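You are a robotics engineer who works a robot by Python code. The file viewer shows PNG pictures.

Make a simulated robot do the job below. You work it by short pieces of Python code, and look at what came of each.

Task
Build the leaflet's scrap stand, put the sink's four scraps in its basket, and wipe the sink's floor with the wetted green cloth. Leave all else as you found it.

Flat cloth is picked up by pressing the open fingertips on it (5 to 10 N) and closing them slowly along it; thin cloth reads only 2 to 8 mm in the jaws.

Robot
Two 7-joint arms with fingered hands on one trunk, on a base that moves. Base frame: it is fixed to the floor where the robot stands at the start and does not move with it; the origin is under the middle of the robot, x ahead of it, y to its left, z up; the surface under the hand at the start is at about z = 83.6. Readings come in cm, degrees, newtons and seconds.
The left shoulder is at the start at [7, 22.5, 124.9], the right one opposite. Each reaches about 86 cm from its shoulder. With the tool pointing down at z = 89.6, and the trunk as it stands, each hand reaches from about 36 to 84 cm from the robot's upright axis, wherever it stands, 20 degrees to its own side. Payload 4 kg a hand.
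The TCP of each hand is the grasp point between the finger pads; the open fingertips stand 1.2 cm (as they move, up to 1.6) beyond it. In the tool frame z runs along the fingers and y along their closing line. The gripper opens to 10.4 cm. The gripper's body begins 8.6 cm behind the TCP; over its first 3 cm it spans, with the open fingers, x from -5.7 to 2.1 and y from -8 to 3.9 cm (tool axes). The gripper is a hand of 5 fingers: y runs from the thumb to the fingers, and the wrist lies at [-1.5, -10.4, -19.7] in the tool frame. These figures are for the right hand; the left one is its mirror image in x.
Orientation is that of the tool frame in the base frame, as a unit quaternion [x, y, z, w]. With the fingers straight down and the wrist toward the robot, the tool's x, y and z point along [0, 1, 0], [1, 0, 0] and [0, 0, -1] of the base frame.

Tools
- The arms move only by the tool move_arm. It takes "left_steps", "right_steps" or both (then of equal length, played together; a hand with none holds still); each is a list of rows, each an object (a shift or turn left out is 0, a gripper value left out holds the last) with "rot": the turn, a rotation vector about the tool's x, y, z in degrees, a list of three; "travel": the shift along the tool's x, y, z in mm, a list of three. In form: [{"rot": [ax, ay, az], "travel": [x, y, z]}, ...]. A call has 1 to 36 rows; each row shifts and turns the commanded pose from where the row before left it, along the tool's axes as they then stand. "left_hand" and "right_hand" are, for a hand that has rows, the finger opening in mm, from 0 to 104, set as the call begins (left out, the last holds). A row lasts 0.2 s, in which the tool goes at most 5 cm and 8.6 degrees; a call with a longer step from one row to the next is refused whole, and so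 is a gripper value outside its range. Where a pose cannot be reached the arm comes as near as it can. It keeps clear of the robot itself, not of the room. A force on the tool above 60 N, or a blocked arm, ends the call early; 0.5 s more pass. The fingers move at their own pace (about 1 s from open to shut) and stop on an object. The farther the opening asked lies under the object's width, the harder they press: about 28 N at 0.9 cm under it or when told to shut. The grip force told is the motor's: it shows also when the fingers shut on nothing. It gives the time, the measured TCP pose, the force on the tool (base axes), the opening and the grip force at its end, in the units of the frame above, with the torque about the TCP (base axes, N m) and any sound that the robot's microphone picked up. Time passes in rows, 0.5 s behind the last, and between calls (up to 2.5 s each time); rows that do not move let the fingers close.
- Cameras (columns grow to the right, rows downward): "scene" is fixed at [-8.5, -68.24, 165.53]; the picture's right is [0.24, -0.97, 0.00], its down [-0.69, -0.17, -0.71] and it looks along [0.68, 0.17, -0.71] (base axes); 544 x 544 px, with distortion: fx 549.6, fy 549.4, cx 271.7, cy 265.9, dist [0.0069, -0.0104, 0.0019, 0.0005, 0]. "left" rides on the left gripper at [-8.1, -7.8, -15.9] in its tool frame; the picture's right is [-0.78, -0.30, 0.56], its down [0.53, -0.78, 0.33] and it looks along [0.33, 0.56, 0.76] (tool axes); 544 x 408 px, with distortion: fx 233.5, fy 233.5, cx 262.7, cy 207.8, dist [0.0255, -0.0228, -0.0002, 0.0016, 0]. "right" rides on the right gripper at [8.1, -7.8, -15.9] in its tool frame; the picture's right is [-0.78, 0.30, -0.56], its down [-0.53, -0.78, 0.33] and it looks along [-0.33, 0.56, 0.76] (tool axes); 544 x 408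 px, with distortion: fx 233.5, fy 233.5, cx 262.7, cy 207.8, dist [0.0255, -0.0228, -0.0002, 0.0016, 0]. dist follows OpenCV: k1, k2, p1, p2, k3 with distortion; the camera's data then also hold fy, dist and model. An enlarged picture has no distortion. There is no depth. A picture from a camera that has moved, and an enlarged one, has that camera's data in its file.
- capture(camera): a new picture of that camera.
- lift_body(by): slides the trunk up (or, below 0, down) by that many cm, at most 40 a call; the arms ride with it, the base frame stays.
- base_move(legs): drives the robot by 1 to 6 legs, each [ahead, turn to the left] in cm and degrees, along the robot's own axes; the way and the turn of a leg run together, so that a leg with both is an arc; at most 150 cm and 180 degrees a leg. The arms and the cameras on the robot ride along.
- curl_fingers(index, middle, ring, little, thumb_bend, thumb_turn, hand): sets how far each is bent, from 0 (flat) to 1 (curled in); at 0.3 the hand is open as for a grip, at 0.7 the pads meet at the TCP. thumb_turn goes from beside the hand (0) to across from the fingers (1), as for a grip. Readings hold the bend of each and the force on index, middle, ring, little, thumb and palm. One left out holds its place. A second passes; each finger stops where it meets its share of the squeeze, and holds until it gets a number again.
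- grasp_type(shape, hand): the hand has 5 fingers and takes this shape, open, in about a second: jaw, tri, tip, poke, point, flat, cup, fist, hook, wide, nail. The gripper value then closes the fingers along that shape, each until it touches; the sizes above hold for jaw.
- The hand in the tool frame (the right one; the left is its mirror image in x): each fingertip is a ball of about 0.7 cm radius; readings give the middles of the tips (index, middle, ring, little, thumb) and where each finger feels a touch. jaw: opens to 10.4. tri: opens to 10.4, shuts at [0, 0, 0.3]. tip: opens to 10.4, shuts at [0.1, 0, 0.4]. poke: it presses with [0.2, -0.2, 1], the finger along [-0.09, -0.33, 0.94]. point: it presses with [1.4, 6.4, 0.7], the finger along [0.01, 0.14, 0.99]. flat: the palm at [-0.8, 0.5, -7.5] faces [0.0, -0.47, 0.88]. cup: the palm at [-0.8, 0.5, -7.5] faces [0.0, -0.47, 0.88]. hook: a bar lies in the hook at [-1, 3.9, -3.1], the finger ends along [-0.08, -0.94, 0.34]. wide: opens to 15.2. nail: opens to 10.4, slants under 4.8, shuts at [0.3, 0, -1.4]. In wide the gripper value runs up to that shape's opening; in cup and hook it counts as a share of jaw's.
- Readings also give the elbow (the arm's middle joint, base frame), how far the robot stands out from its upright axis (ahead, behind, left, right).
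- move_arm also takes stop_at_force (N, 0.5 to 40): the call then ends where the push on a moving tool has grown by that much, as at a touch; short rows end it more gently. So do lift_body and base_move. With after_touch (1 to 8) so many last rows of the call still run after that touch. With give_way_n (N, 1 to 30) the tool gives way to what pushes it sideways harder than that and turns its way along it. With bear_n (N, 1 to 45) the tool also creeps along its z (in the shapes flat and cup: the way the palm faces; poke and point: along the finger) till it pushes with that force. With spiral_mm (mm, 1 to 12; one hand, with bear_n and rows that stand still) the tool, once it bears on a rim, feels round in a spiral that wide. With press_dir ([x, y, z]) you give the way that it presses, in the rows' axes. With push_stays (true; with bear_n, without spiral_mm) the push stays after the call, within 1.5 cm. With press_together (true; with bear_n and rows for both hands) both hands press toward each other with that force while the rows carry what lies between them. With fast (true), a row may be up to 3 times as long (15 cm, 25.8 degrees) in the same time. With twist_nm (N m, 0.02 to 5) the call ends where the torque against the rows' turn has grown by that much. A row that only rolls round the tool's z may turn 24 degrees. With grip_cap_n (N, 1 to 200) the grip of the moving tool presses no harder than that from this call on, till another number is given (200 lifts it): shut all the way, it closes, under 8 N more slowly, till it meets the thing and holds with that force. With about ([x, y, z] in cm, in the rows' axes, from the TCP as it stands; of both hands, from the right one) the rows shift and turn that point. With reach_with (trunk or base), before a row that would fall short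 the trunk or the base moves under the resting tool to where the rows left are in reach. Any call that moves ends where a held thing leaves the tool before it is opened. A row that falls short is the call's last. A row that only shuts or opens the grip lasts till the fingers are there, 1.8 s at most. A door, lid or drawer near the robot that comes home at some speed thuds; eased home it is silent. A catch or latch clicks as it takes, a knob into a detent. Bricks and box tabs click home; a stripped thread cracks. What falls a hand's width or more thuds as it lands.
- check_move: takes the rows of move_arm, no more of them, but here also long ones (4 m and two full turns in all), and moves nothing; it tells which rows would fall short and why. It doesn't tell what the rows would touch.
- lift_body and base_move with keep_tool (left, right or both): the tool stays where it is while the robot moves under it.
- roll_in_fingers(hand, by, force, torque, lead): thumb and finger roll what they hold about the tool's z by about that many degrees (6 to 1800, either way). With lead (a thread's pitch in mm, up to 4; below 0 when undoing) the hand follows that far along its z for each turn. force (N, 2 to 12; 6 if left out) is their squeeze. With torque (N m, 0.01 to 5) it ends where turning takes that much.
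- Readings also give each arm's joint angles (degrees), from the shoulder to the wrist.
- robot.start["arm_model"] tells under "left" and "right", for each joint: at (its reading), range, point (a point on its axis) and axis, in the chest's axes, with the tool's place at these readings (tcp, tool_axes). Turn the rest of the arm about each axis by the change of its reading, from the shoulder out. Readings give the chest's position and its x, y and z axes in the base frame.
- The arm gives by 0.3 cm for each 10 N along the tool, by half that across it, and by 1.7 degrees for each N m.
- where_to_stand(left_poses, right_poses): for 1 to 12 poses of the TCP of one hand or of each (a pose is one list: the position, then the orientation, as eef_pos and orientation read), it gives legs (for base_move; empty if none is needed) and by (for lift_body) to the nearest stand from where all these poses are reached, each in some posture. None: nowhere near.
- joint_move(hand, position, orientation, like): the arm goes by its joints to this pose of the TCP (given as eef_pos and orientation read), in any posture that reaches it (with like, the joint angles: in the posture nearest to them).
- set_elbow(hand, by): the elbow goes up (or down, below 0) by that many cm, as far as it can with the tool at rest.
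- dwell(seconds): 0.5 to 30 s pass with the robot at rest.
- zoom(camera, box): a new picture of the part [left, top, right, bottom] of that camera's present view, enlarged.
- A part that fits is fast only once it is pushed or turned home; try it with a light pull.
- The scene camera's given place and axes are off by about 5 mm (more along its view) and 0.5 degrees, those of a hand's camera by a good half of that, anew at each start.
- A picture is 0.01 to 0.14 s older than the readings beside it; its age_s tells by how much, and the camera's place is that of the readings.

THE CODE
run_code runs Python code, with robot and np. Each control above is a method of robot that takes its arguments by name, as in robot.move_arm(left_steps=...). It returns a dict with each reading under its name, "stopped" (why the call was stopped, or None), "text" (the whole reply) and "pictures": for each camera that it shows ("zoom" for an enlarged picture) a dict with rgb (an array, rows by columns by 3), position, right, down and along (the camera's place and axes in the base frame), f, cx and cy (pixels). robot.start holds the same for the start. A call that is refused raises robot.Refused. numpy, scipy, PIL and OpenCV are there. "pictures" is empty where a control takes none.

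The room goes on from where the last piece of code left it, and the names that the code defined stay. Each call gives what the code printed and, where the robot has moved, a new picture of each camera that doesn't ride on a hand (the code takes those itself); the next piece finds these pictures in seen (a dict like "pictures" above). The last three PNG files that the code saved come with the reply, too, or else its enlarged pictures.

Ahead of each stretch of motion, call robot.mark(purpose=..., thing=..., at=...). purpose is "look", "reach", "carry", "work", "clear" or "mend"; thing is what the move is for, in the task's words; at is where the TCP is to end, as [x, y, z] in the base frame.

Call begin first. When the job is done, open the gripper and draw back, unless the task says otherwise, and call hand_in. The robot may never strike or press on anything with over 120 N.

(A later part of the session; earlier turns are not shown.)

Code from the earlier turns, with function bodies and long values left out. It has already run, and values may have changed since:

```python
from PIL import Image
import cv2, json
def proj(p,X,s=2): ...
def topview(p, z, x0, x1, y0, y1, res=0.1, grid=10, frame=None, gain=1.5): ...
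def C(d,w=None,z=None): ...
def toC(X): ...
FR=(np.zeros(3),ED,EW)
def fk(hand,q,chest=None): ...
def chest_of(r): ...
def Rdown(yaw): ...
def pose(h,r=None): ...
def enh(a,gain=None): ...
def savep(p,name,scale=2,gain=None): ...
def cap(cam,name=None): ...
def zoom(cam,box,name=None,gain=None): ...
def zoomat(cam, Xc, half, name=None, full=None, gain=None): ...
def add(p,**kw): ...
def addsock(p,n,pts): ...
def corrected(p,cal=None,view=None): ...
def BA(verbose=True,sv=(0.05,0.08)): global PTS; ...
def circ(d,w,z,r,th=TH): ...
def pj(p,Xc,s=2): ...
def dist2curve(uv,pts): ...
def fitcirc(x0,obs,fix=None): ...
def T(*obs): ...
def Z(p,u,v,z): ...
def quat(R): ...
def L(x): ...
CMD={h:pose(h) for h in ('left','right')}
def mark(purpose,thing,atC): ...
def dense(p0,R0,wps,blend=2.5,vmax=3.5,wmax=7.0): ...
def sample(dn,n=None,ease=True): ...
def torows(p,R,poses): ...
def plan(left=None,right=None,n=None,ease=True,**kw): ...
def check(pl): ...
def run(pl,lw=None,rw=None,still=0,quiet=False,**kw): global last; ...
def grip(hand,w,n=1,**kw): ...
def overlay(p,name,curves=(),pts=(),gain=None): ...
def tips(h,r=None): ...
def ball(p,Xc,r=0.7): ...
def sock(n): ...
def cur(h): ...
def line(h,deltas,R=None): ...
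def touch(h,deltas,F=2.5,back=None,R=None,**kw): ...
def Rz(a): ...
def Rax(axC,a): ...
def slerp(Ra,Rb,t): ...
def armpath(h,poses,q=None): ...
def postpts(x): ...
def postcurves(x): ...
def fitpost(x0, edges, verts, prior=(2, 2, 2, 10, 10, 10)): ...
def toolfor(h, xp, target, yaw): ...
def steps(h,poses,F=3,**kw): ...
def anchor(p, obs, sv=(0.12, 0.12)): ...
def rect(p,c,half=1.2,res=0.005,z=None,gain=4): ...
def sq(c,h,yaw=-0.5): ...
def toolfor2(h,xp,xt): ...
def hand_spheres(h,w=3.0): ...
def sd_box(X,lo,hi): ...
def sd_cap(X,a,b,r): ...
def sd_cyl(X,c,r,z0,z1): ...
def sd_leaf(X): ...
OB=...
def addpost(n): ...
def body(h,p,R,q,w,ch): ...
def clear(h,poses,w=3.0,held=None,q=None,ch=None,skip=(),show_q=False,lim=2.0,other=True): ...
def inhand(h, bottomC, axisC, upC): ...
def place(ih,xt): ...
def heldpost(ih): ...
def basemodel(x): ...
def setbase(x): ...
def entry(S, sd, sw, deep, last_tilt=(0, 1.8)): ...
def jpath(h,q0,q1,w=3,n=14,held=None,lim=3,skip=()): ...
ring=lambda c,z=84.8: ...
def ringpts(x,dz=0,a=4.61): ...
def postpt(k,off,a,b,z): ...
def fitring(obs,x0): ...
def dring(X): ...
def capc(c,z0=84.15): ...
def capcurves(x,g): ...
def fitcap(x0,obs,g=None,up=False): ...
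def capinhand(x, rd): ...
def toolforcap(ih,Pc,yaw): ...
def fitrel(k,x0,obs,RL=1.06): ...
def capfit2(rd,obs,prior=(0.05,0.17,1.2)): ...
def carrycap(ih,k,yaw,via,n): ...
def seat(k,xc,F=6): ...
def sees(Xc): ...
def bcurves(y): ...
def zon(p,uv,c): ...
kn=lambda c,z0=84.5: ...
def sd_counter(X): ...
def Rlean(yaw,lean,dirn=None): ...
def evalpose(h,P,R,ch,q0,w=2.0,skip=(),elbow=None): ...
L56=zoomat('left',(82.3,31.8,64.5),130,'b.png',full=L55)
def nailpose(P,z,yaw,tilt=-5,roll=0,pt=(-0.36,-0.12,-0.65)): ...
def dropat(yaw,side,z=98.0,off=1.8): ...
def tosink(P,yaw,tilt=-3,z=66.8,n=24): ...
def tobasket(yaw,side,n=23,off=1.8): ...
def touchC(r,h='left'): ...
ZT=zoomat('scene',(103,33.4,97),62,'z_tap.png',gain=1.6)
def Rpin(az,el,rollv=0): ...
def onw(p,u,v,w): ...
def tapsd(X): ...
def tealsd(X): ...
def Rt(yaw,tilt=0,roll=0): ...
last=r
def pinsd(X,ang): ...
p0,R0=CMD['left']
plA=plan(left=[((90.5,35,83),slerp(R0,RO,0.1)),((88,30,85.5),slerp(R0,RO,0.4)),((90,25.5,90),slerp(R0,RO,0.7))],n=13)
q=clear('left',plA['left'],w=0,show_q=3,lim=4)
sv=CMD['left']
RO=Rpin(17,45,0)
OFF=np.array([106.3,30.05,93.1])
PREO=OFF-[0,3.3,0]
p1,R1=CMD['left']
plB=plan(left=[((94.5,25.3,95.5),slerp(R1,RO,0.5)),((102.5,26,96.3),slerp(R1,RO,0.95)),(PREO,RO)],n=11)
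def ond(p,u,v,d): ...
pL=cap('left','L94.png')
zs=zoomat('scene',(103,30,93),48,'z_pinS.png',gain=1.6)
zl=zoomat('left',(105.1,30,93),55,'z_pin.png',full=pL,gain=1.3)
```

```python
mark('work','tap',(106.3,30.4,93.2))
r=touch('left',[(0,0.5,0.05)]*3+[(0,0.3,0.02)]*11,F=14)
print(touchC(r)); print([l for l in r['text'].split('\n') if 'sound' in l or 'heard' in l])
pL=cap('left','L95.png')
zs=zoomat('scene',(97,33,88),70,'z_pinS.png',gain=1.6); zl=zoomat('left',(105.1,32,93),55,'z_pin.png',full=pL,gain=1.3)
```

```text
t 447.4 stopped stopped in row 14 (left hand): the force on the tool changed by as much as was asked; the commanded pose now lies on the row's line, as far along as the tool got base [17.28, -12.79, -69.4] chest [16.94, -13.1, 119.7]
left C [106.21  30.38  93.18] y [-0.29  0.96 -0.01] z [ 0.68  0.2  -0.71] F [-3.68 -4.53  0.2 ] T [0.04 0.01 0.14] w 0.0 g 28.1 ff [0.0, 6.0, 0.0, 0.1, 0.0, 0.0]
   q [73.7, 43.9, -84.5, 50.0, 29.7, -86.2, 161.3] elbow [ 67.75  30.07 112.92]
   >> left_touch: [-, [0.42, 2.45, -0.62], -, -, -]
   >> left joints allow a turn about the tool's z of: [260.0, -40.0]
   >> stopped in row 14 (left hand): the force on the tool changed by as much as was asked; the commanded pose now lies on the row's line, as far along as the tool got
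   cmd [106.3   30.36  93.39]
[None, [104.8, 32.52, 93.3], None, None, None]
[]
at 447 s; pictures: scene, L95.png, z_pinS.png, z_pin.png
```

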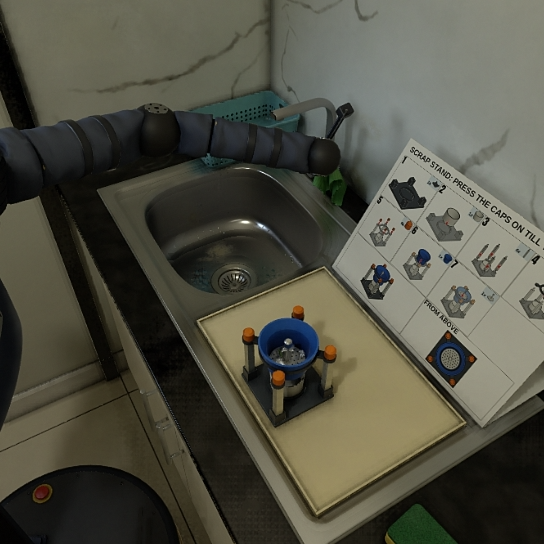

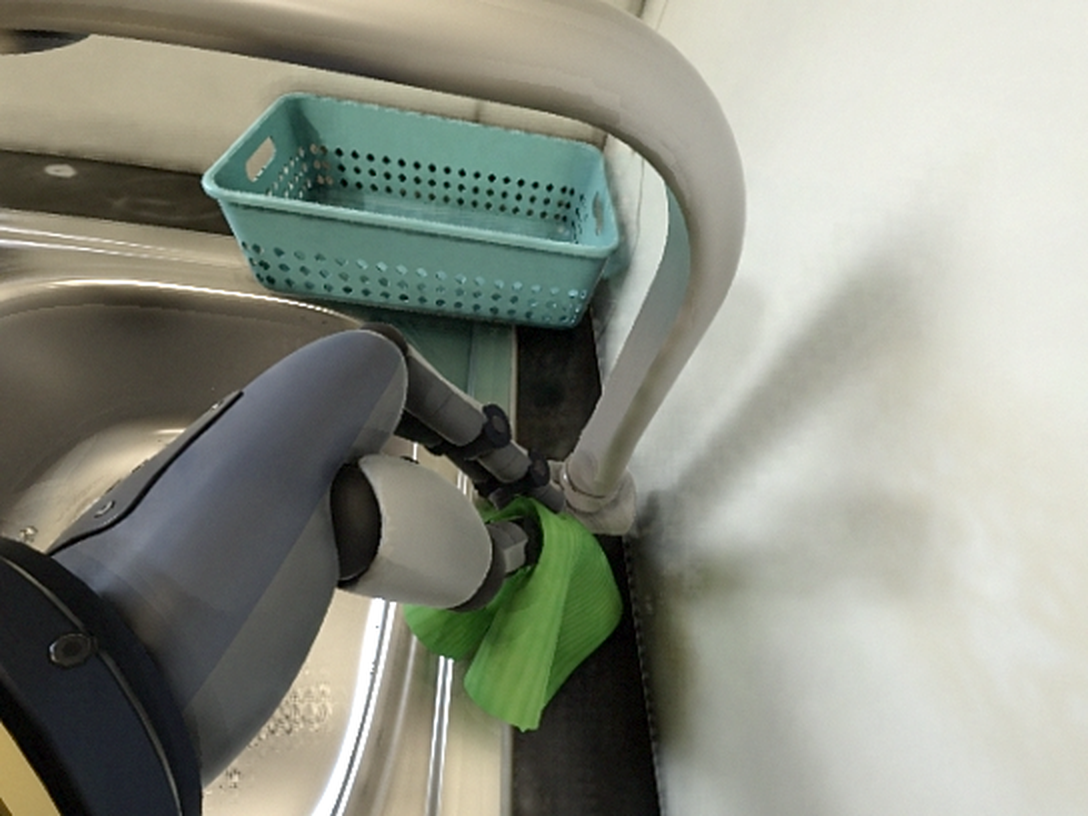

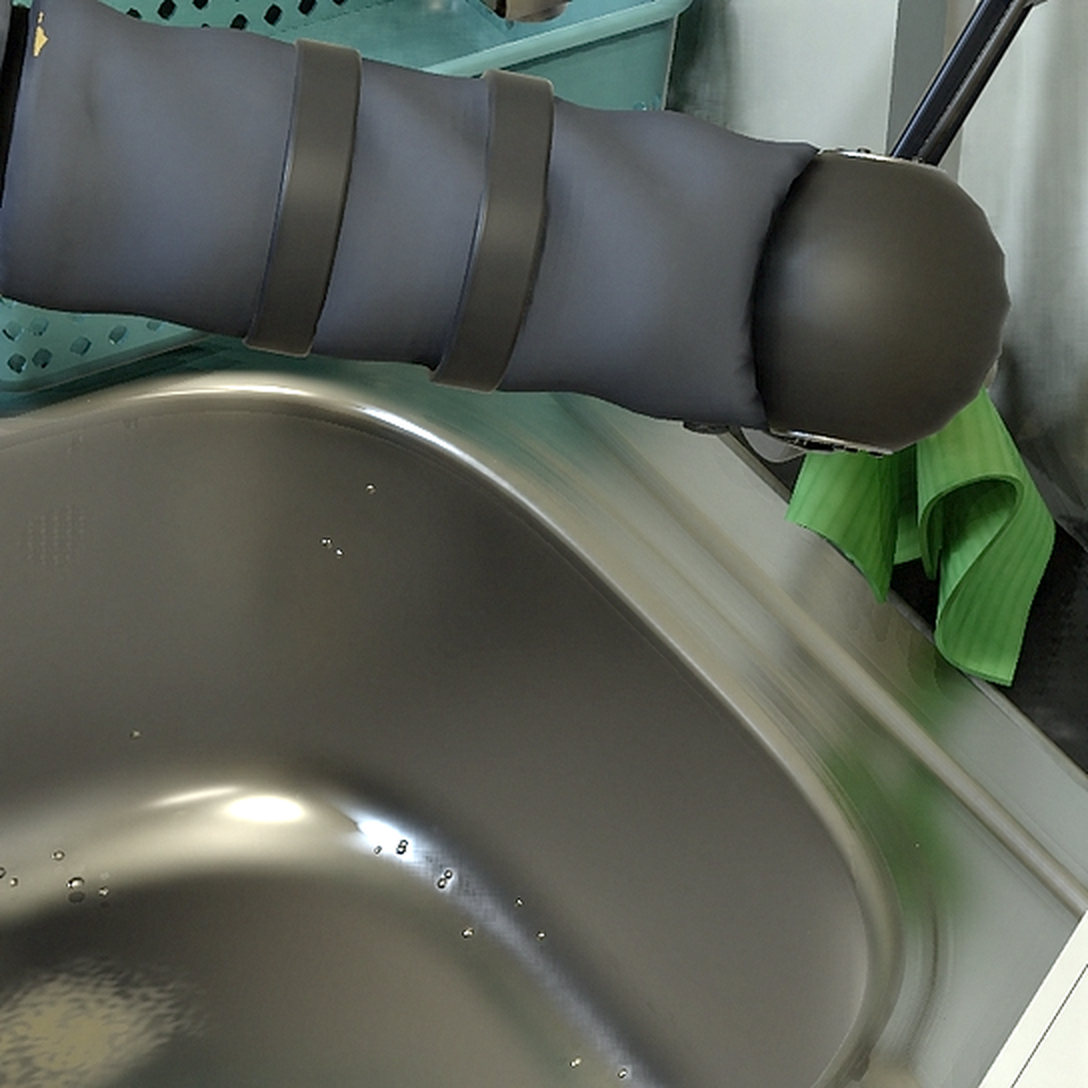

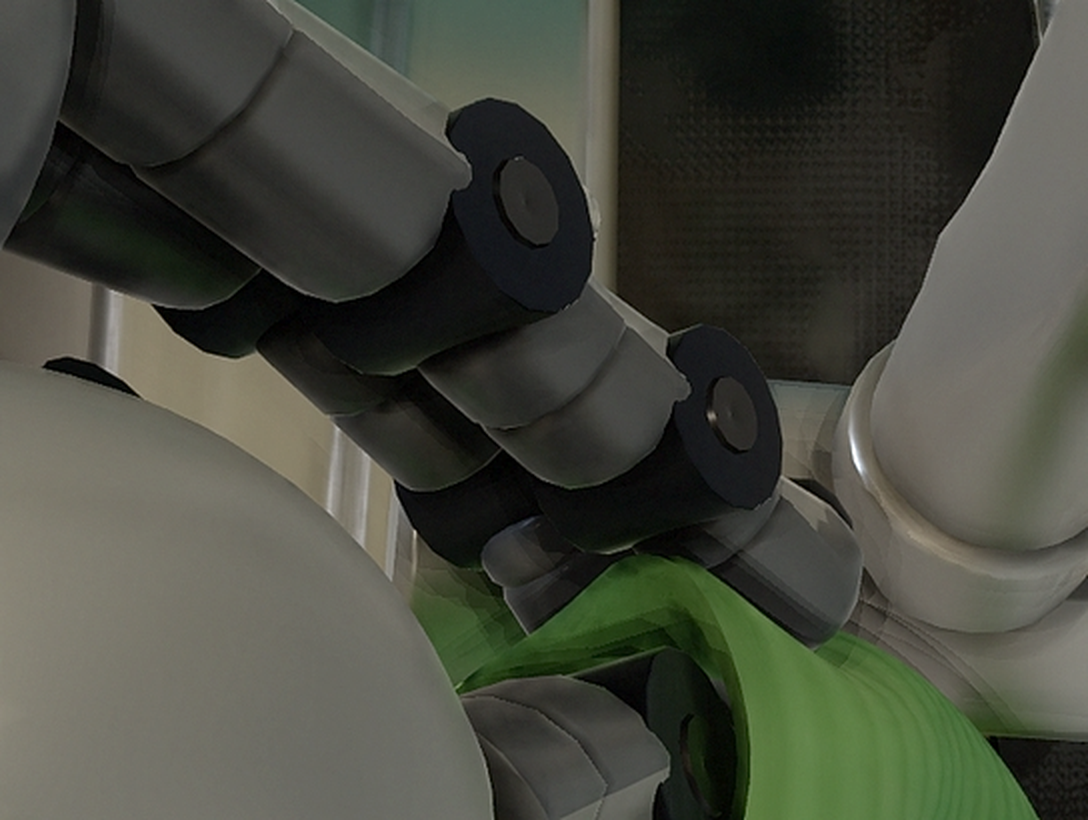

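```python
del OB['stream']
from scipy.optimize import minimize
ch=chest_of(last)
HS,HN=hand_spheres('left',-1.1); HN=np.array(HN); nontip=~np.isin(HN,['tip'])
def RtC(a):
    R=Rt(*a); return np.stack([toC(R[:,i]) for i in range(3)],1)
SH=toC(fk('left',np.array(last['left_joint angles']),ch)[2])[1]; print('shoulder',SH)
pts_=toC(fk('left',np.array(last['left_joint angles']),ch)[2]); LU=np.linalg.norm(pts_[3]-pts_[1]); LF=np.linalg.norm(pts_[5]-pts_[3]); print(LU,LF)
def elbow_for(W,sw):
    v=W-SH; D=np.linalg.norm(v); u=v/D; a=(LU**2-LF**2+D*D)/(2*D); h=np.sqrt(max(LU**2-a*a,0))
    up=np.array([0,0,1.])-u*u[2]; up/=np.linalg.norm(up); lf=np.cross(up,u)
    return SH+a*u+h*(np.cos(np.radians(sw))*lf+np.sin(np.radians(sw))*up),D
def wallsd(X):  # sink walls and counter, without the floor
    Y=X.copy(); Y[:,2]=np.maximum(Y[:,2],70.0); return sd_counter(Y)
def clr(P,a,sw=15):
    M=RtC(a); X=np.array([P[0],P[1],65.9])+HS[:,:3]@M.T
    W=np.array([P[0],P[1],65.9])+M@np.array([1.5,-10.4,-19.7]); E,D=elbow_for(W,sw)
    ts=np.linspace(0.15,1,7); Fa=W+(E-W)*ts[:,None]
    dh=np.minimum(wallsd(X),OB['teal'](X))-HS[:,3]; df=np.minimum(sd_counter(Fa),OB['teal'](Fa))-(4.8+0.9*ts)
    lowf=(X[:,2]-64.7-HS[:,3])[nontip].min()
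    return dh,df,D,lowf,W,E,M
def cost(a,P,a0):
    dh,df,D,lowf,W,E,M=clr(P,a)
    c=(np.maximum(2.8-dh[nontip],0)**2).sum()+(np.maximum(3.2-df,0)**2).sum()+max(D-62,0)**2+4*max(0.8-lowf,0)**2
    return c+((a[0]-a0[0])/60)**2+((a[1]-a0[1])/22)**2+((a[2]-a0[2])/18)**2
A0=np.array([30,10,0.]); FIELD={}
for d_ in (71,76,82,88,94):
    for w_ in (18,22,32,42,46):
        s=minimize(cost,A0,args=((d_,w_),A0),method='Powell',options=dict(xtol=0.3,ftol=1e-3)); a=s.x; FIELD[(d_,w_)]=a
        dh,df,D,lowf,W,E,M=clr((d_,w_),a); j=np.where(nontip)[0][dh[nontip].argmin()]
        print(d_,w_,a.round(0),'hand',round(dh[j],1),HN[j],'fore',round(df.min(),1),'D',round(D),'low',round(lowf,1),'E',E.round(0))
```

```text
shoulder [ 36.9   20.34 119.73]
33.054495086204696 31.069151578063366
71 18 [54. 42. -0.] hand 1.5 thumb fore 3.7 D 49 low -0.1 E [ 58.  42. 107.]
71 22 [128.  -1.  36.] hand 2.1 little fore 4.2 D 61 low 0.8 E [ 64.  29. 102.]
71 32 [57. 18. 16.] hand 2.5 flange fore 3.2 D 49 low 0.6 E [ 56.  44. 107.]
71 42 [ 5. 30.  7.] hand 2.5 flange fore 2.8 D 51 low 0.3 E [ 49.  49. 107.]
71 46 [-40.  44.  -0.] hand 1.3 thumb fore 4.1 D 56 low -0.1 E [ 52.  46. 106.]
76 18 [78. 30. -0.] hand 2.7 flange fore 5.3 D 49 low 0.4 E [ 61.  39. 107.]
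76 22 [ 10.  21. -11.] hand 2.6 cam fore 3.1 D 48 low 0.6 E [ 56.  44. 107.]
76 32 [36. 17.  3.] hand 3.4 wrist fore 3.1 D 49 low 0.9 E [ 54.  46. 107.]
76 42 [55. 11.  8.] hand 2.6 little fore 3.1 D 51 low 1.0 E [ 52.  47. 107.]
76 46 [113. -23.  -2.] hand 2.1 fing fore 3.0 D 60 low 0.9 E [ 59.  36. 101.]
82 18 [-19.   6. -17.] hand 2.7 cam fore 4.3 D 53 low 1.0 E [ 58.  42. 105.]
82 22 [ -3.  10. -10.] hand 2.7 cam fore 4.6 D 51 low 1.0 E [ 57.  43. 106.]
82 32 [30. 10.  0.] hand 4.4 thumb fore 4.6 D 51 low 1.2 E [ 56.  44. 106.]
82 42 [43.  6.  3.] hand 2.6 little fore 4.1 D 53 low 1.3 E [ 53.  46. 106.]
82 46 [-32.  17.  20.] hand 2.4 little fore 3.2 D 56 low 0.6 E [ 51.  47. 106.]
88 18 [-18.   3. -16.] hand 2.7 cam fore 6.6 D 57 low 1.2 E [ 60.  39. 105.]
88 22 [ -4.  11. -10.] hand 2.7 cam fore 8.0 D 56 low 1.0 E [ 60.  39. 106.]
88 32 [30. 10.  0.] hand 4.4 thumb fore 8.0 D 56 low 1.2 E [ 59.  41. 106.]
88 42 [43.  6.  3.] hand 2.6 little fore 7.2 D 58 low 1.3 E [ 58.  42. 105.]
88 46 [25. -9. 33.] hand 2.0 little fore 3.1 D 59 low 1.2 E [ 58.  39. 102.]
94 18 [ 66.  20. -31.] hand 1.7 fing fore 5.4 D 57 low 0.3 E [ 63.  34. 104.]
94 22 [ 67.  14. -24.] hand 2.4 fing fore 6.5 D 57 low 0.6 E [ 63.  34. 105.]
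94 32 [ 68.   1. -15.] hand 2.4 fing fore 8.1 D 59 low 1.3 E [ 62.  35. 104.]
94 42 [ 74. -12. -16.] hand 2.1 fing fore 5.7 D 61 low 1.2 E [ 61.  35. 102.]
94 46 [140.  24. -37.] hand 1.0 fing fore 7.1 D 63 low -0.0 E [ 62.  32. 102.]
at 447 s; pictures: none, as the robot has not moved
```

```python
import inspect
print(OB)
print(pose('left'), CMD)
```

```text
{'counter': <function sd_counter at 0x7fa653a31bc0>, 'leaflet': <function sd_leaf at 0x7fa65319f2e0>, 'backwall': <function <lambda> at 0x7fa6527399e0>, 'sidewall': <function <lambda> at 0x7fa65319f420>, 'cup': <function <lambda> at 0x7fa65319f4c0>, 'sieve': <function <lambda> at 0x7fa65314b2e0>, 'sockets': <function <lambda> at 0x7fa65319f600>, 'lid': <function <lambda> at 0x7fa6531807c0>, 'tap': <function tapsd at 0x7fa652738360>, 'teal': <function tealsd at 0x7fa6531f0360>, 'postFL': <function addpost.<locals>.<lambda> at 0x7fa65319fa60>, 'postFR': <function addpost.<locals>.<lambda> at 0x7fa65315e840>, 'postNL': <function addpost.<locals>.<lambda> at 0x7fa653182c00>, 'postNR': <function addpost.<locals>.<lambda> at 0x7fa65315d300>, 'ring': <function dring at 0x7fa65314b9c0>, 'basket': <function <lambda> at 0x7fa65319f560>}
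(array([ 96.58, -53.62,  93.18]), array([[-0.63,  0.48,  0.62],
       [ 0.33,  0.88, -0.34],
       [-0.7 , -0.01, -0.71]])) {'left': (array([ 96.64, -53.7 ,  93.39]), array([[-0.62,  0.47,  0.62],
       [ 0.33,  0.88, -0.33],
       [-0.71,  0.  , -0.71]])), 'right': (array([ -8.72, -65.73,  98.97]), array([[ 0.66,  0.75,  0.  ],
       [ 0.75, -0.66,  0.  ],
       [ 0.  ,  0.  , -1.  ]]))}
at 447 s; pictures: none, as the robot has not moved
```

```python
p=cap('scene','s_now.png')
pl_=cap('left','l_now.png')
z=zoomat('scene',(103,31,92),45,'z_now.png')
```

```text
at 447 s; pictures: s_now.png, l_now.png, z_now.png
```

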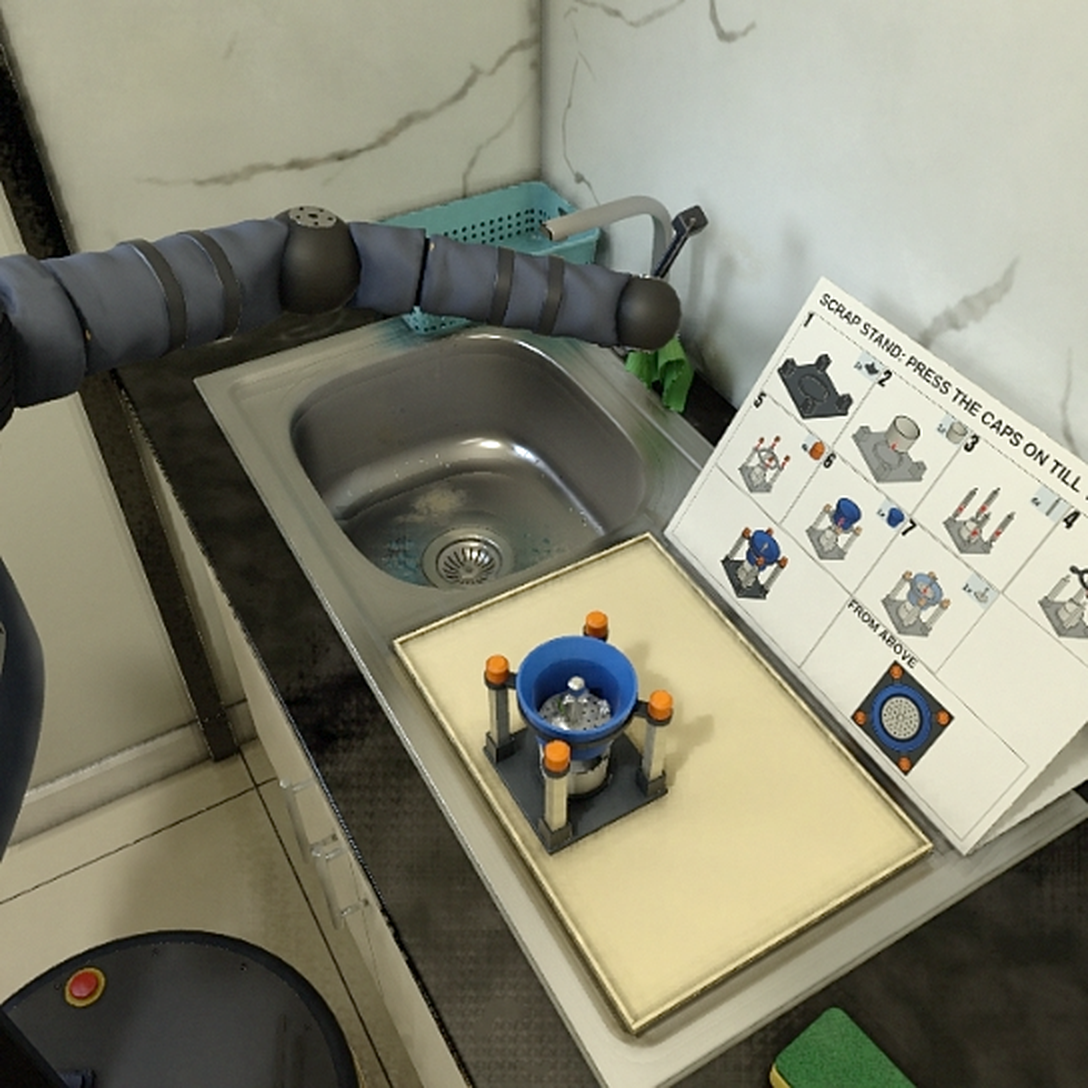

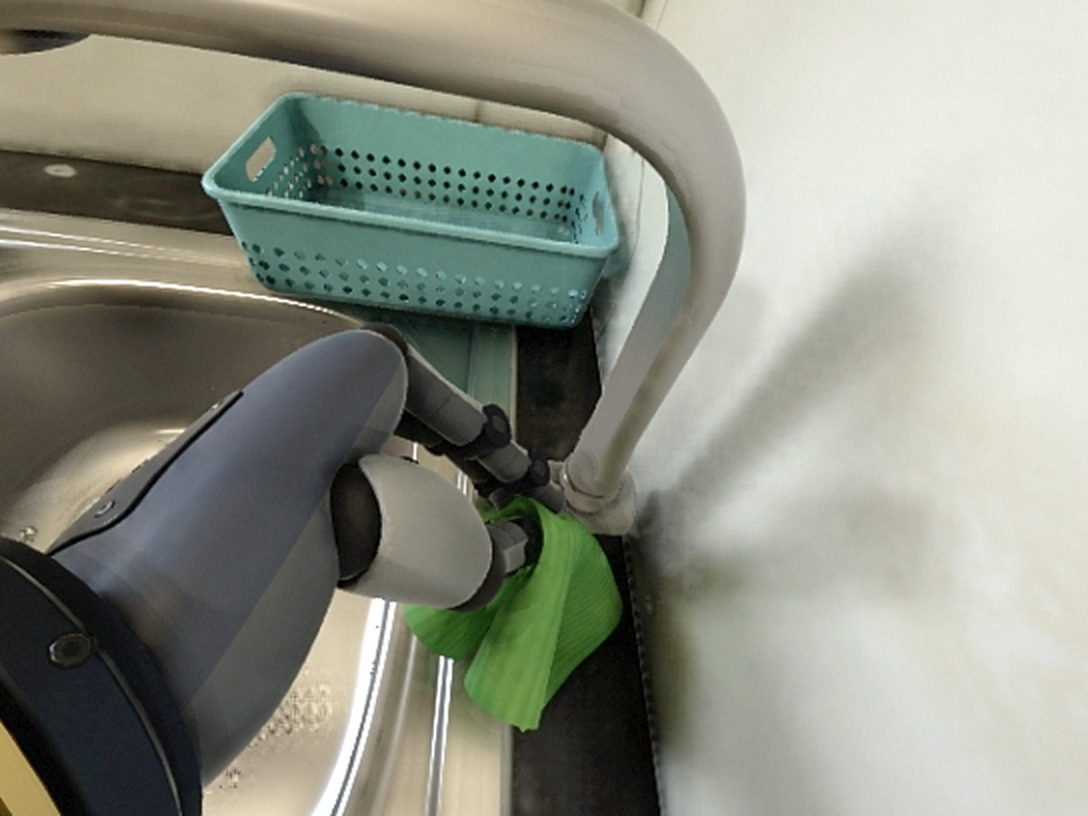

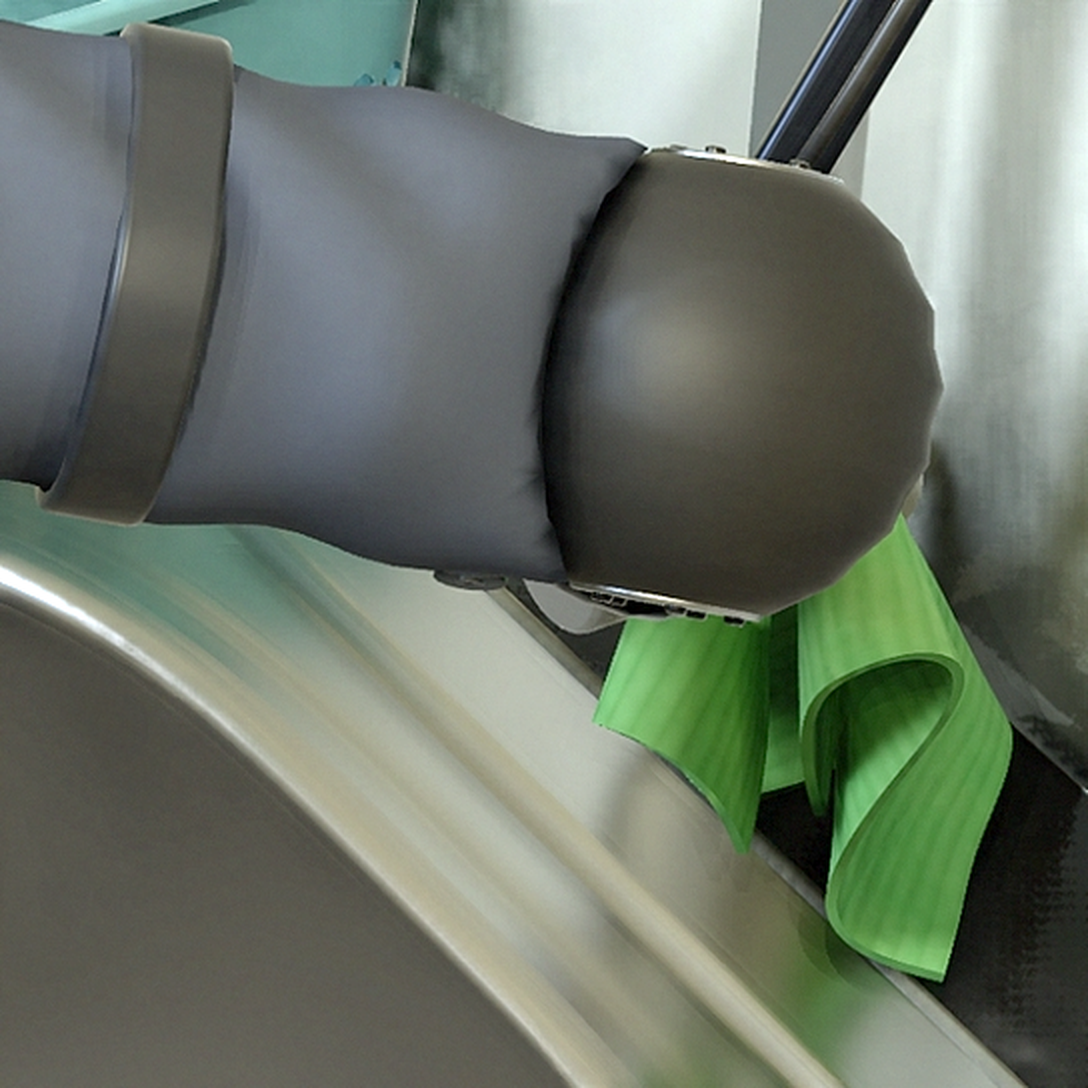

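```python
print(toC(CMD['left'][0]), last['left_joint angles'], toC(last['left_elbow']))
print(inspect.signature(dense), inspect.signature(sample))
for yaw in (20,40,60):
    Rw=Rt(yaw,10,-10)
    way=[((105,27.6,95.3),RO),((99.5,25.5,96.3),slerp(RO,Rw,0.1)),((92,25,95),slerp(RO,Rw,0.45)),((88,24,88),slerp(RO,Rw,0.85)),((87,23,80),Rw)]
    pl=plan(left=way)
    print(yaw,len(pl['left']))
    clear('left',pl['left'],w=0.5,show_q=4,lim=3.5)
```

```text
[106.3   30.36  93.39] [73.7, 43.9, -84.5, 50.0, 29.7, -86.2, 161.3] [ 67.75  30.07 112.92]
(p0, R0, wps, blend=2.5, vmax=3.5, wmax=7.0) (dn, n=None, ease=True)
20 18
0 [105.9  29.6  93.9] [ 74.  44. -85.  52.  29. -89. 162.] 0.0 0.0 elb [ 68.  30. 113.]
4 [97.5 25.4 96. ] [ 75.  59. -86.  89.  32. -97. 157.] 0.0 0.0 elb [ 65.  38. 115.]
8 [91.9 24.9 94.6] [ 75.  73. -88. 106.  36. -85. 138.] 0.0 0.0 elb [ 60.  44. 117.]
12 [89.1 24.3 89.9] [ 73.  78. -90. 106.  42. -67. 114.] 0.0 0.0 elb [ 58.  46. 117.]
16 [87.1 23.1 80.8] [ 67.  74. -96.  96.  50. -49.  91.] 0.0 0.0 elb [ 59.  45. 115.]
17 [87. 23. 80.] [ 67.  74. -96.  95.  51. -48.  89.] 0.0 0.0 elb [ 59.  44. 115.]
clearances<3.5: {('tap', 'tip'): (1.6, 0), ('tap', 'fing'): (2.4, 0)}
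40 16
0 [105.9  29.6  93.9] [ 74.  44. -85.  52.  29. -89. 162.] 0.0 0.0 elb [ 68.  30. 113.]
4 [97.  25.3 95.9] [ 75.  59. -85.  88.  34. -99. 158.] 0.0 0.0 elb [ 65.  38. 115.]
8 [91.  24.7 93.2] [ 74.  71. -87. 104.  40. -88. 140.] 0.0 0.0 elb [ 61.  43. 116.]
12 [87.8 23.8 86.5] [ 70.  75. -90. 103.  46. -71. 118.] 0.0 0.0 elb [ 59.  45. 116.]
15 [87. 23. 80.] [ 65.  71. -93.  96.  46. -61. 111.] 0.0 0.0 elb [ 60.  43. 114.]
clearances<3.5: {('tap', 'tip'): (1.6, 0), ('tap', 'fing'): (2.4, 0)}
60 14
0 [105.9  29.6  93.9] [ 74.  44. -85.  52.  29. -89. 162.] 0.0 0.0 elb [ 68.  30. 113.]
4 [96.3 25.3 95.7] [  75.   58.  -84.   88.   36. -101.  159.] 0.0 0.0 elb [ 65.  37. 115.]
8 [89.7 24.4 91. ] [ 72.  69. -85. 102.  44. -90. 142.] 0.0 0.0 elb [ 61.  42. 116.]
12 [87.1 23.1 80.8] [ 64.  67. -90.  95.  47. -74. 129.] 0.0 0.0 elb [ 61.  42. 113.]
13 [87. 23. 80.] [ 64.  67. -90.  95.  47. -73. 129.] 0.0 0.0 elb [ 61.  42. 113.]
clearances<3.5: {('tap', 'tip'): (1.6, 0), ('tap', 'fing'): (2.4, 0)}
at 447 s; pictures: none, as the robot has not moved
```

```python
from scipy.optimize import minimize
def rep(P,a):
    dh,df,D,lowf,W,E,M=clr(P,a)
    j=np.where(nontip)[0][dh[nontip].argmin()]
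    return 'P%s a%s hand %.1f(%s) tip %.1f fore %.1f D %.1f low %.1f W%s'%(P,np.round(a).astype(int).tolist(),dh[nontip].min(),HN[j] if 'HN' in globals() else j,dh[~nontip].min(),df.min(),D,lowf,W.round(0))
def best(Ps,a0):
    s=minimize(lambda a:sum(cost(a,P,a0) for P in Ps),a0,method='Nelder-Mead',options={'xatol':0.3,'fatol':1e-3,'maxiter':400})
    for P in Ps: print(rep(P,s.x))
    return s.x
print(SH)
aR=best([(76,19.5),(76,24.5),(89,19.5),(89,24.5),(82,19)],[15,12,-10])
print()
aL=best([(76,41),(76,45.5),(89,41),(89,45.5),(82,46)],[30,10,8])
print()
aL2=best([(76,41),(76,45.5),(89,41),(89,45.5),(82,46)],[-20,15,15])
print()
aB=best([(92,24),(93,32),(92,40)],[40,5,-10])
print()
aF=best([(73,24),(72.5,32),(73,40)],[40,18,5])
```

```text
[ 36.9   20.34 119.73]
P(76, 19.5) a[-16, 17, -17] hand 2.3(cam) tip 4.6 fore 3.2 D 50.2 low 0.7 W[74. 28. 86.]
P(76, 24.5) a[-16, 17, -17] hand 4.3(wrist) tip 4.7 fore 2.9 D 51.2 low 0.7 W[74. 33. 86.]
P(89, 19.5) a[-16, 17, -17] hand 2.9(fing) tip 4.6 fore 9.9 D 60.4 low 0.7 W[87. 28. 86.]
P(89, 24.5) a[-16, 17, -17] hand 3.4(palm) tip 4.7 fore 9.5 D 61.2 low 0.7 W[87. 33. 86.]
P(82, 19) a[-16, 17, -17] hand 2.8(cam) tip 4.1 fore 6.9 D 54.7 low 0.7 W[80. 27. 86.]

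P(76, 41) a[-17, 23, 21] hand 2.3(cam) tip 4.7 fore 2.5 D 50.4 low 0.4 W[72. 36. 87.]
P(76, 45.5) a[-17, 23, 21] hand 2.2(little) tip 3.2 fore 2.3 D 52.0 low 0.4 W[72. 40. 87.]
P(89, 41) a[-17, 23, 21] hand 3.6(little) tip 4.7 fore 9.4 D 60.3 low 0.4 W[85. 36. 87.]
P(89, 45.5) a[-17, 23, 21] hand 0.7(little) tip 3.2 fore 8.0 D 61.6 low 0.4 W[85. 40. 87.]
P(82, 46) a[-17, 23, 21] hand 1.7(little) tip 2.7 fore 5.6 D 56.4 low 0.4 W[78. 41. 87.]

P(76, 41) a[-19, 24, 21] hand 2.2(cam) tip 4.7 fore 2.6 D 50.6 low 0.3 W[73. 36. 87.]
P(76, 45.5) a[-19, 24, 21] hand 2.2(cam) tip 3.2 fore 2.4 D 52.1 low 0.3 W[73. 40. 87.]
P(89, 41) a[-19, 24, 21] hand 3.6(little) tip 4.7 fore 9.5 D 60.4 low 0.3 W[86. 36. 87.]
P(89, 45.5) a[-19, 24, 21] hand 0.7(little) tip 3.2 fore 8.1 D 61.7 low 0.3 W[86. 40. 87.]
P(82, 46) a[-19, 24, 21] hand 1.9(little) tip 2.7 fore 5.7 D 56.5 low 0.3 W[79. 41. 87.]

P(92, 24) a[47, 7, -16] hand 2.6(cam) tip 4.7 fore 7.5 D 56.2 low 1.0 W[81. 23. 86.]
P(93, 32) a[47, 7, -16] hand 2.5(fing) tip 4.0 fore 7.3 D 57.9 low 1.0 W[82. 31. 86.]
P(92, 40) a[47, 7, -16] hand 3.1(fing) tip 4.7 fore 6.2 D 59.2 low 1.0 W[81. 39. 86.]

P(73, 24) a[59, 22, 7] hand 2.5(cam) tip 4.7 fore 4.0 D 47.8 low 0.7 W[73. 21. 88.]
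P(72.5, 32) a[59, 22, 7] hand 2.6(flange) tip 4.7 fore 3.3 D 48.3 low 0.7 W[72. 29. 88.]
P(73, 40) a[59, 22, 7] hand 2.3(little) tip 4.7 fore 3.3 D 50.8 low 0.7 W[73. 37. 88.]
at 447 s; pictures: none, as the robot has not moved
```

```python
aR=np.array([-10,15,-15.]); Rw=Rt(*aR)
way=[((105,27.6,95.3),RO),((99.5,25.5,96.5),slerp(RO,Rw,0.08)),((92,25,96),slerp(RO,Rw,0.35)),((89.5,24,89),slerp(RO,Rw,0.75)),((89,23,79),Rw)]
pl=plan(left=way)
print(len(pl['left']))
q=clear('left',pl['left'],w=0.5,show_q=4,lim=3.5)
check(pl)
```

```text
22
0 [105.9  29.6  93.9] [ 74.  44. -85.  52.  29. -89. 162.] 0.0 0.0 elb [ 68.  30. 113.]
4 [97.5 25.4 96.4] [ 75.  60. -86.  90.  31. -96. 158.] 0.0 0.0 elb [ 64.  38. 115.]
8 [92.  25.  95.7] [ 75.  76. -88. 109.  33. -82. 140.] 0.0 0.0 elb [ 59.  45. 117.]
12 [90.6 24.4 92. ] [ 74.  82. -90. 107.  40. -59. 114.] 0.0 0.0 elb [ 56.  47. 118.]
16 [89.4 23.8 87.5] [ 73.  81. -93.  97.  61. -42.  74.] 0.0 0.0 elb [ 56.  47. 118.]
20 [89.  23.1 79.5] [ 66.  70. -93.  77.  94. -37.  24.] 0.0 0.0 elb [ 60.  43. 114.]
21 [89. 23. 79.] [ 65.  69. -93.  75.  96. -37.  20.] 0.0 0.0 elb [ 60.  43. 114.]
clearances<3.5: {('tap', 'tip'): (1.6, 0), ('tap', 'fing'): (2.4, 0)}
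every row is in reach
left fingertips at the last pose, as now bent (base frame): [[78.6, -47.0, 78.9], [79.9, -46.3, 78.1], [83.4, -45.2, 84.5], [84.4, -44.4, 84.7], [78.9, -45.3, 78.9]]
at 447 s; pictures: scene
```

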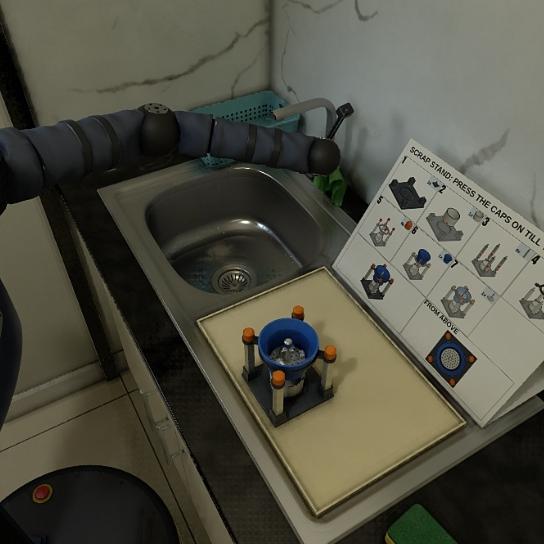

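```python
mark('carry','wetted green cloth',(89,23,79))
r=run(pl)
L110=cap('left','l110.png')
z=zoomat('scene',(103,33,93),45,'z110.png')
```

```text
t 452.3 stopped None base [17.27, -12.79, -69.4] chest [16.98, -12.99, 120.1]
left C [89.15 23.15 78.81] y [ 0.95 -0.2  -0.26] z [-0.3  -0.22 -0.93] F [ 0.49 -0.07 -1.3 ] T [-0.05 -0.05  0.  ] w 0.0 g 27.8 ff [0.0, 0.0, 0.0, 0.0, 0.1, 0.0]
   q [63.4, 69.0, -91.2, 73.6, 97.0, -36.9, 18.8] elbow [ 60.43  42.53 113.91]
   >> left joints allow a turn about the tool's z of: [60.0, -120.0]
   err [ 0.15  0.15 -0.19] [-0.52  0.16  0.13] rows 22
at 453 s; pictures: scene, l110.png, z110.png
```

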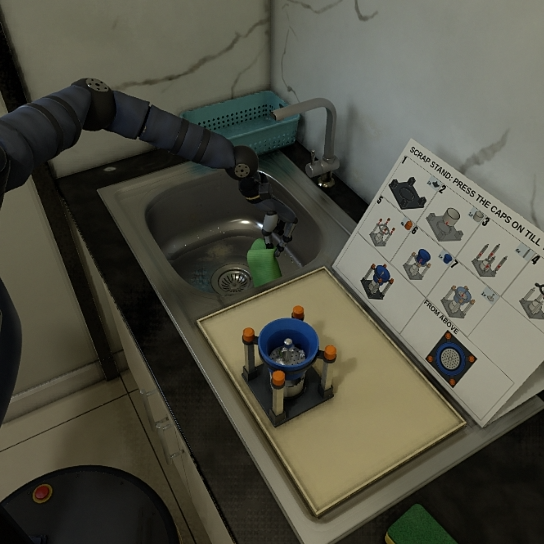

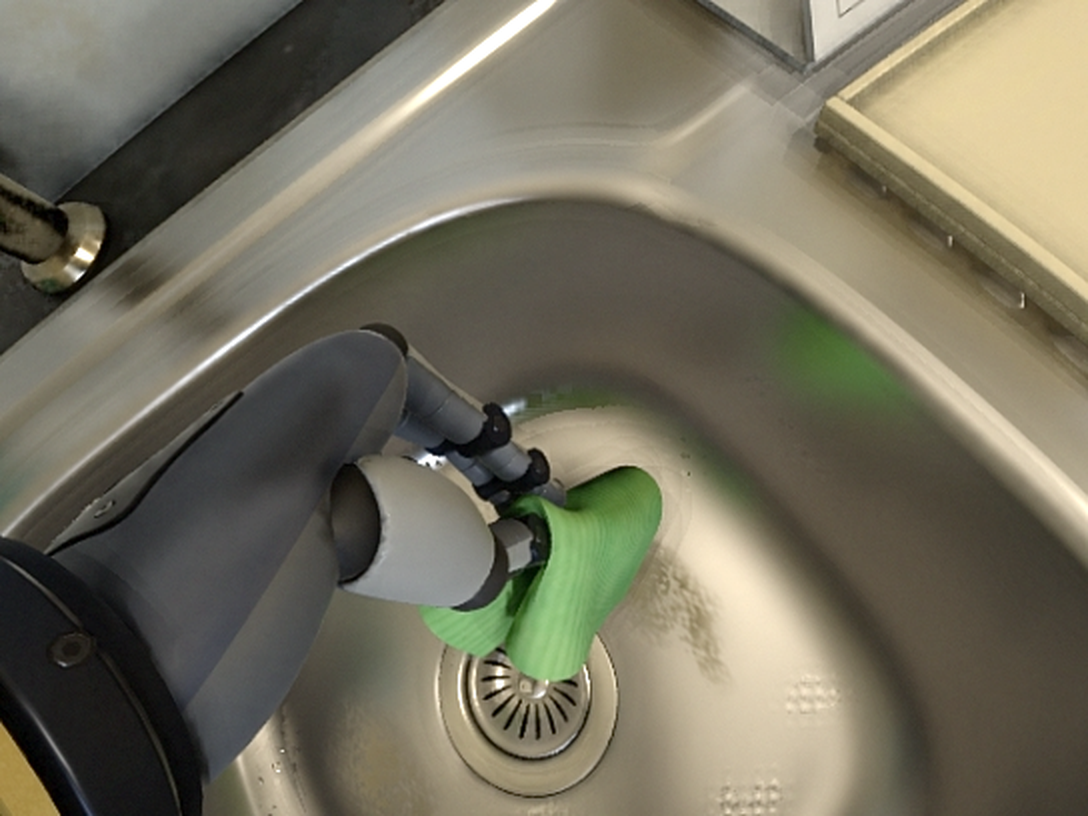

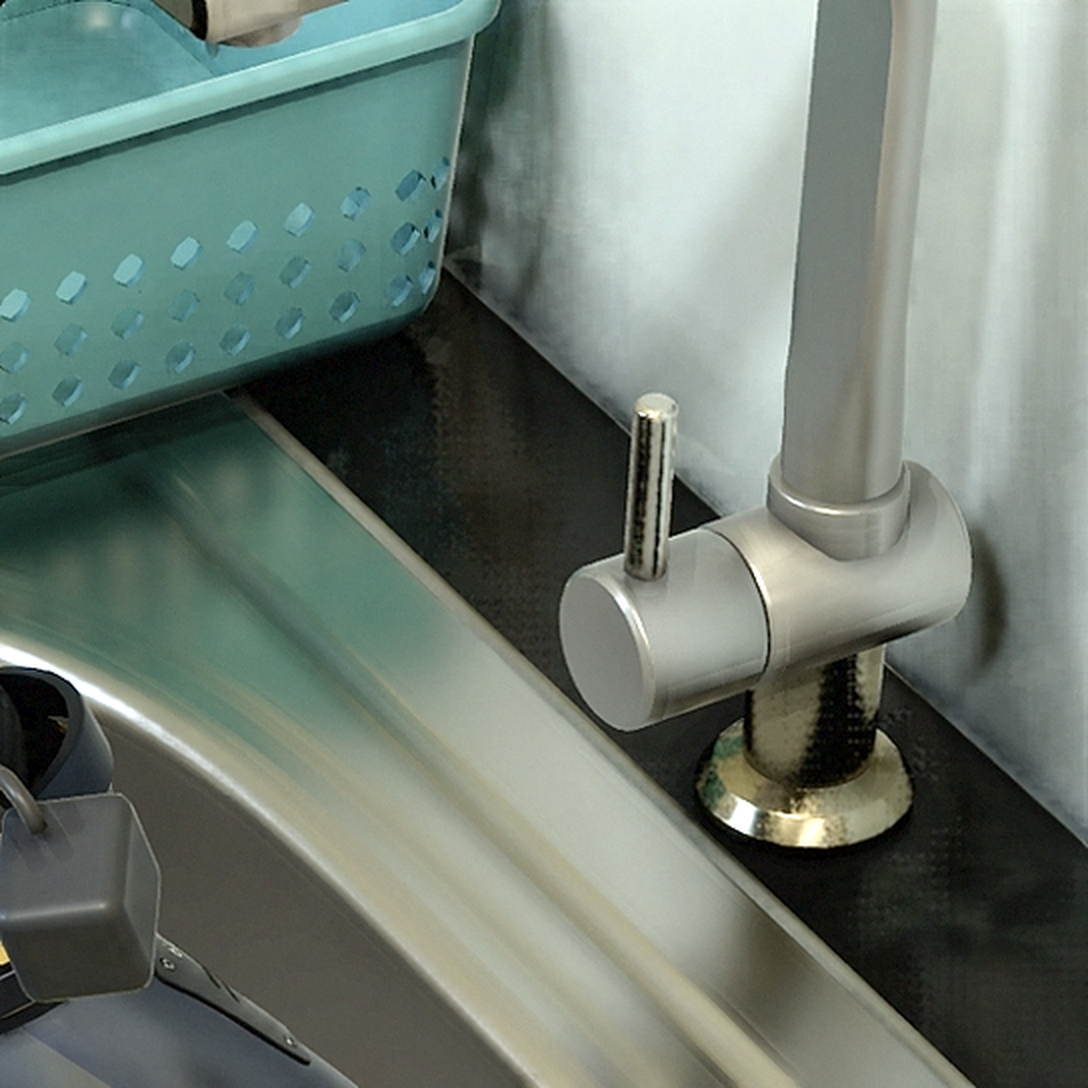

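```python
for nm,pp in (('ZT',ZT),('now',z)):
    print(nm,proj(pp,C((105.1,33.0,94.8)),1),proj(pp,C((105.1,33.0,91)),1),pp['rgb'].shape,pp['f'])
# warp ZT into present zoom (same camera centre)
def warp(src,dst):
    H,W=dst['rgb'].shape[:2]; u,v=np.meshgrid(np.arange(W),np.arange(H))
    d=((u-dst['cx'])/dst['f'])[...,None]*dst['right']+((v-dst['cy'])/dst['f'])[...,None]*dst['down']+dst['along']
    uv=proj(src,(np.array(dst['position'])+100*d).reshape(-1,3),1).reshape(H,W,2).astype(np.float32)
    return cv2.remap(np.asarray(src['rgb']).astype(np.uint8),uv[...,0],uv[...,1],cv2.INTER_LINEAR)
for k in ('right','down','along'): z[k]=np.array(z[k])
a=warp(ZT,z); b=np.asarray(z['rgb']).astype(np.uint8)
H,W=b.shape[:2]; sl=(slice(int(H*.3),int(H*.75)),slice(int(W*.45),int(W*.95)))
im=np.hstack([a[sl],b[sl],(a[sl]//2+b[sl]//2)])
Image.fromarray(np.clip(im*1.6,0,255).astype(np.uint8)).resize((1500,int(1500*im.shape[0]/im.shape[1]))).save('cmp.png')
t1=topview(corrected(L110),64.5,64,100,12,52,0.05,5,FR,1.6); t0=topview(corrected(L56),64.5,64,100,12,52,0.05,5,FR,1.6)
Image.fromarray(np.hstack([t0,t1])).save('tv.png')
zz=zoomat('left',(82,22,64.7),45,'zl110.png')
```

```text
ZT [[309.34 300.94]] [[305.69 361.61]] (544, 544, 3) 2406.4
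now [[317.36 214.92]] [[312.32 298.54]] (544, 544, 3) 3316.2
at 453 s; pictures: cmp.png, tv.png, zl110.png
```

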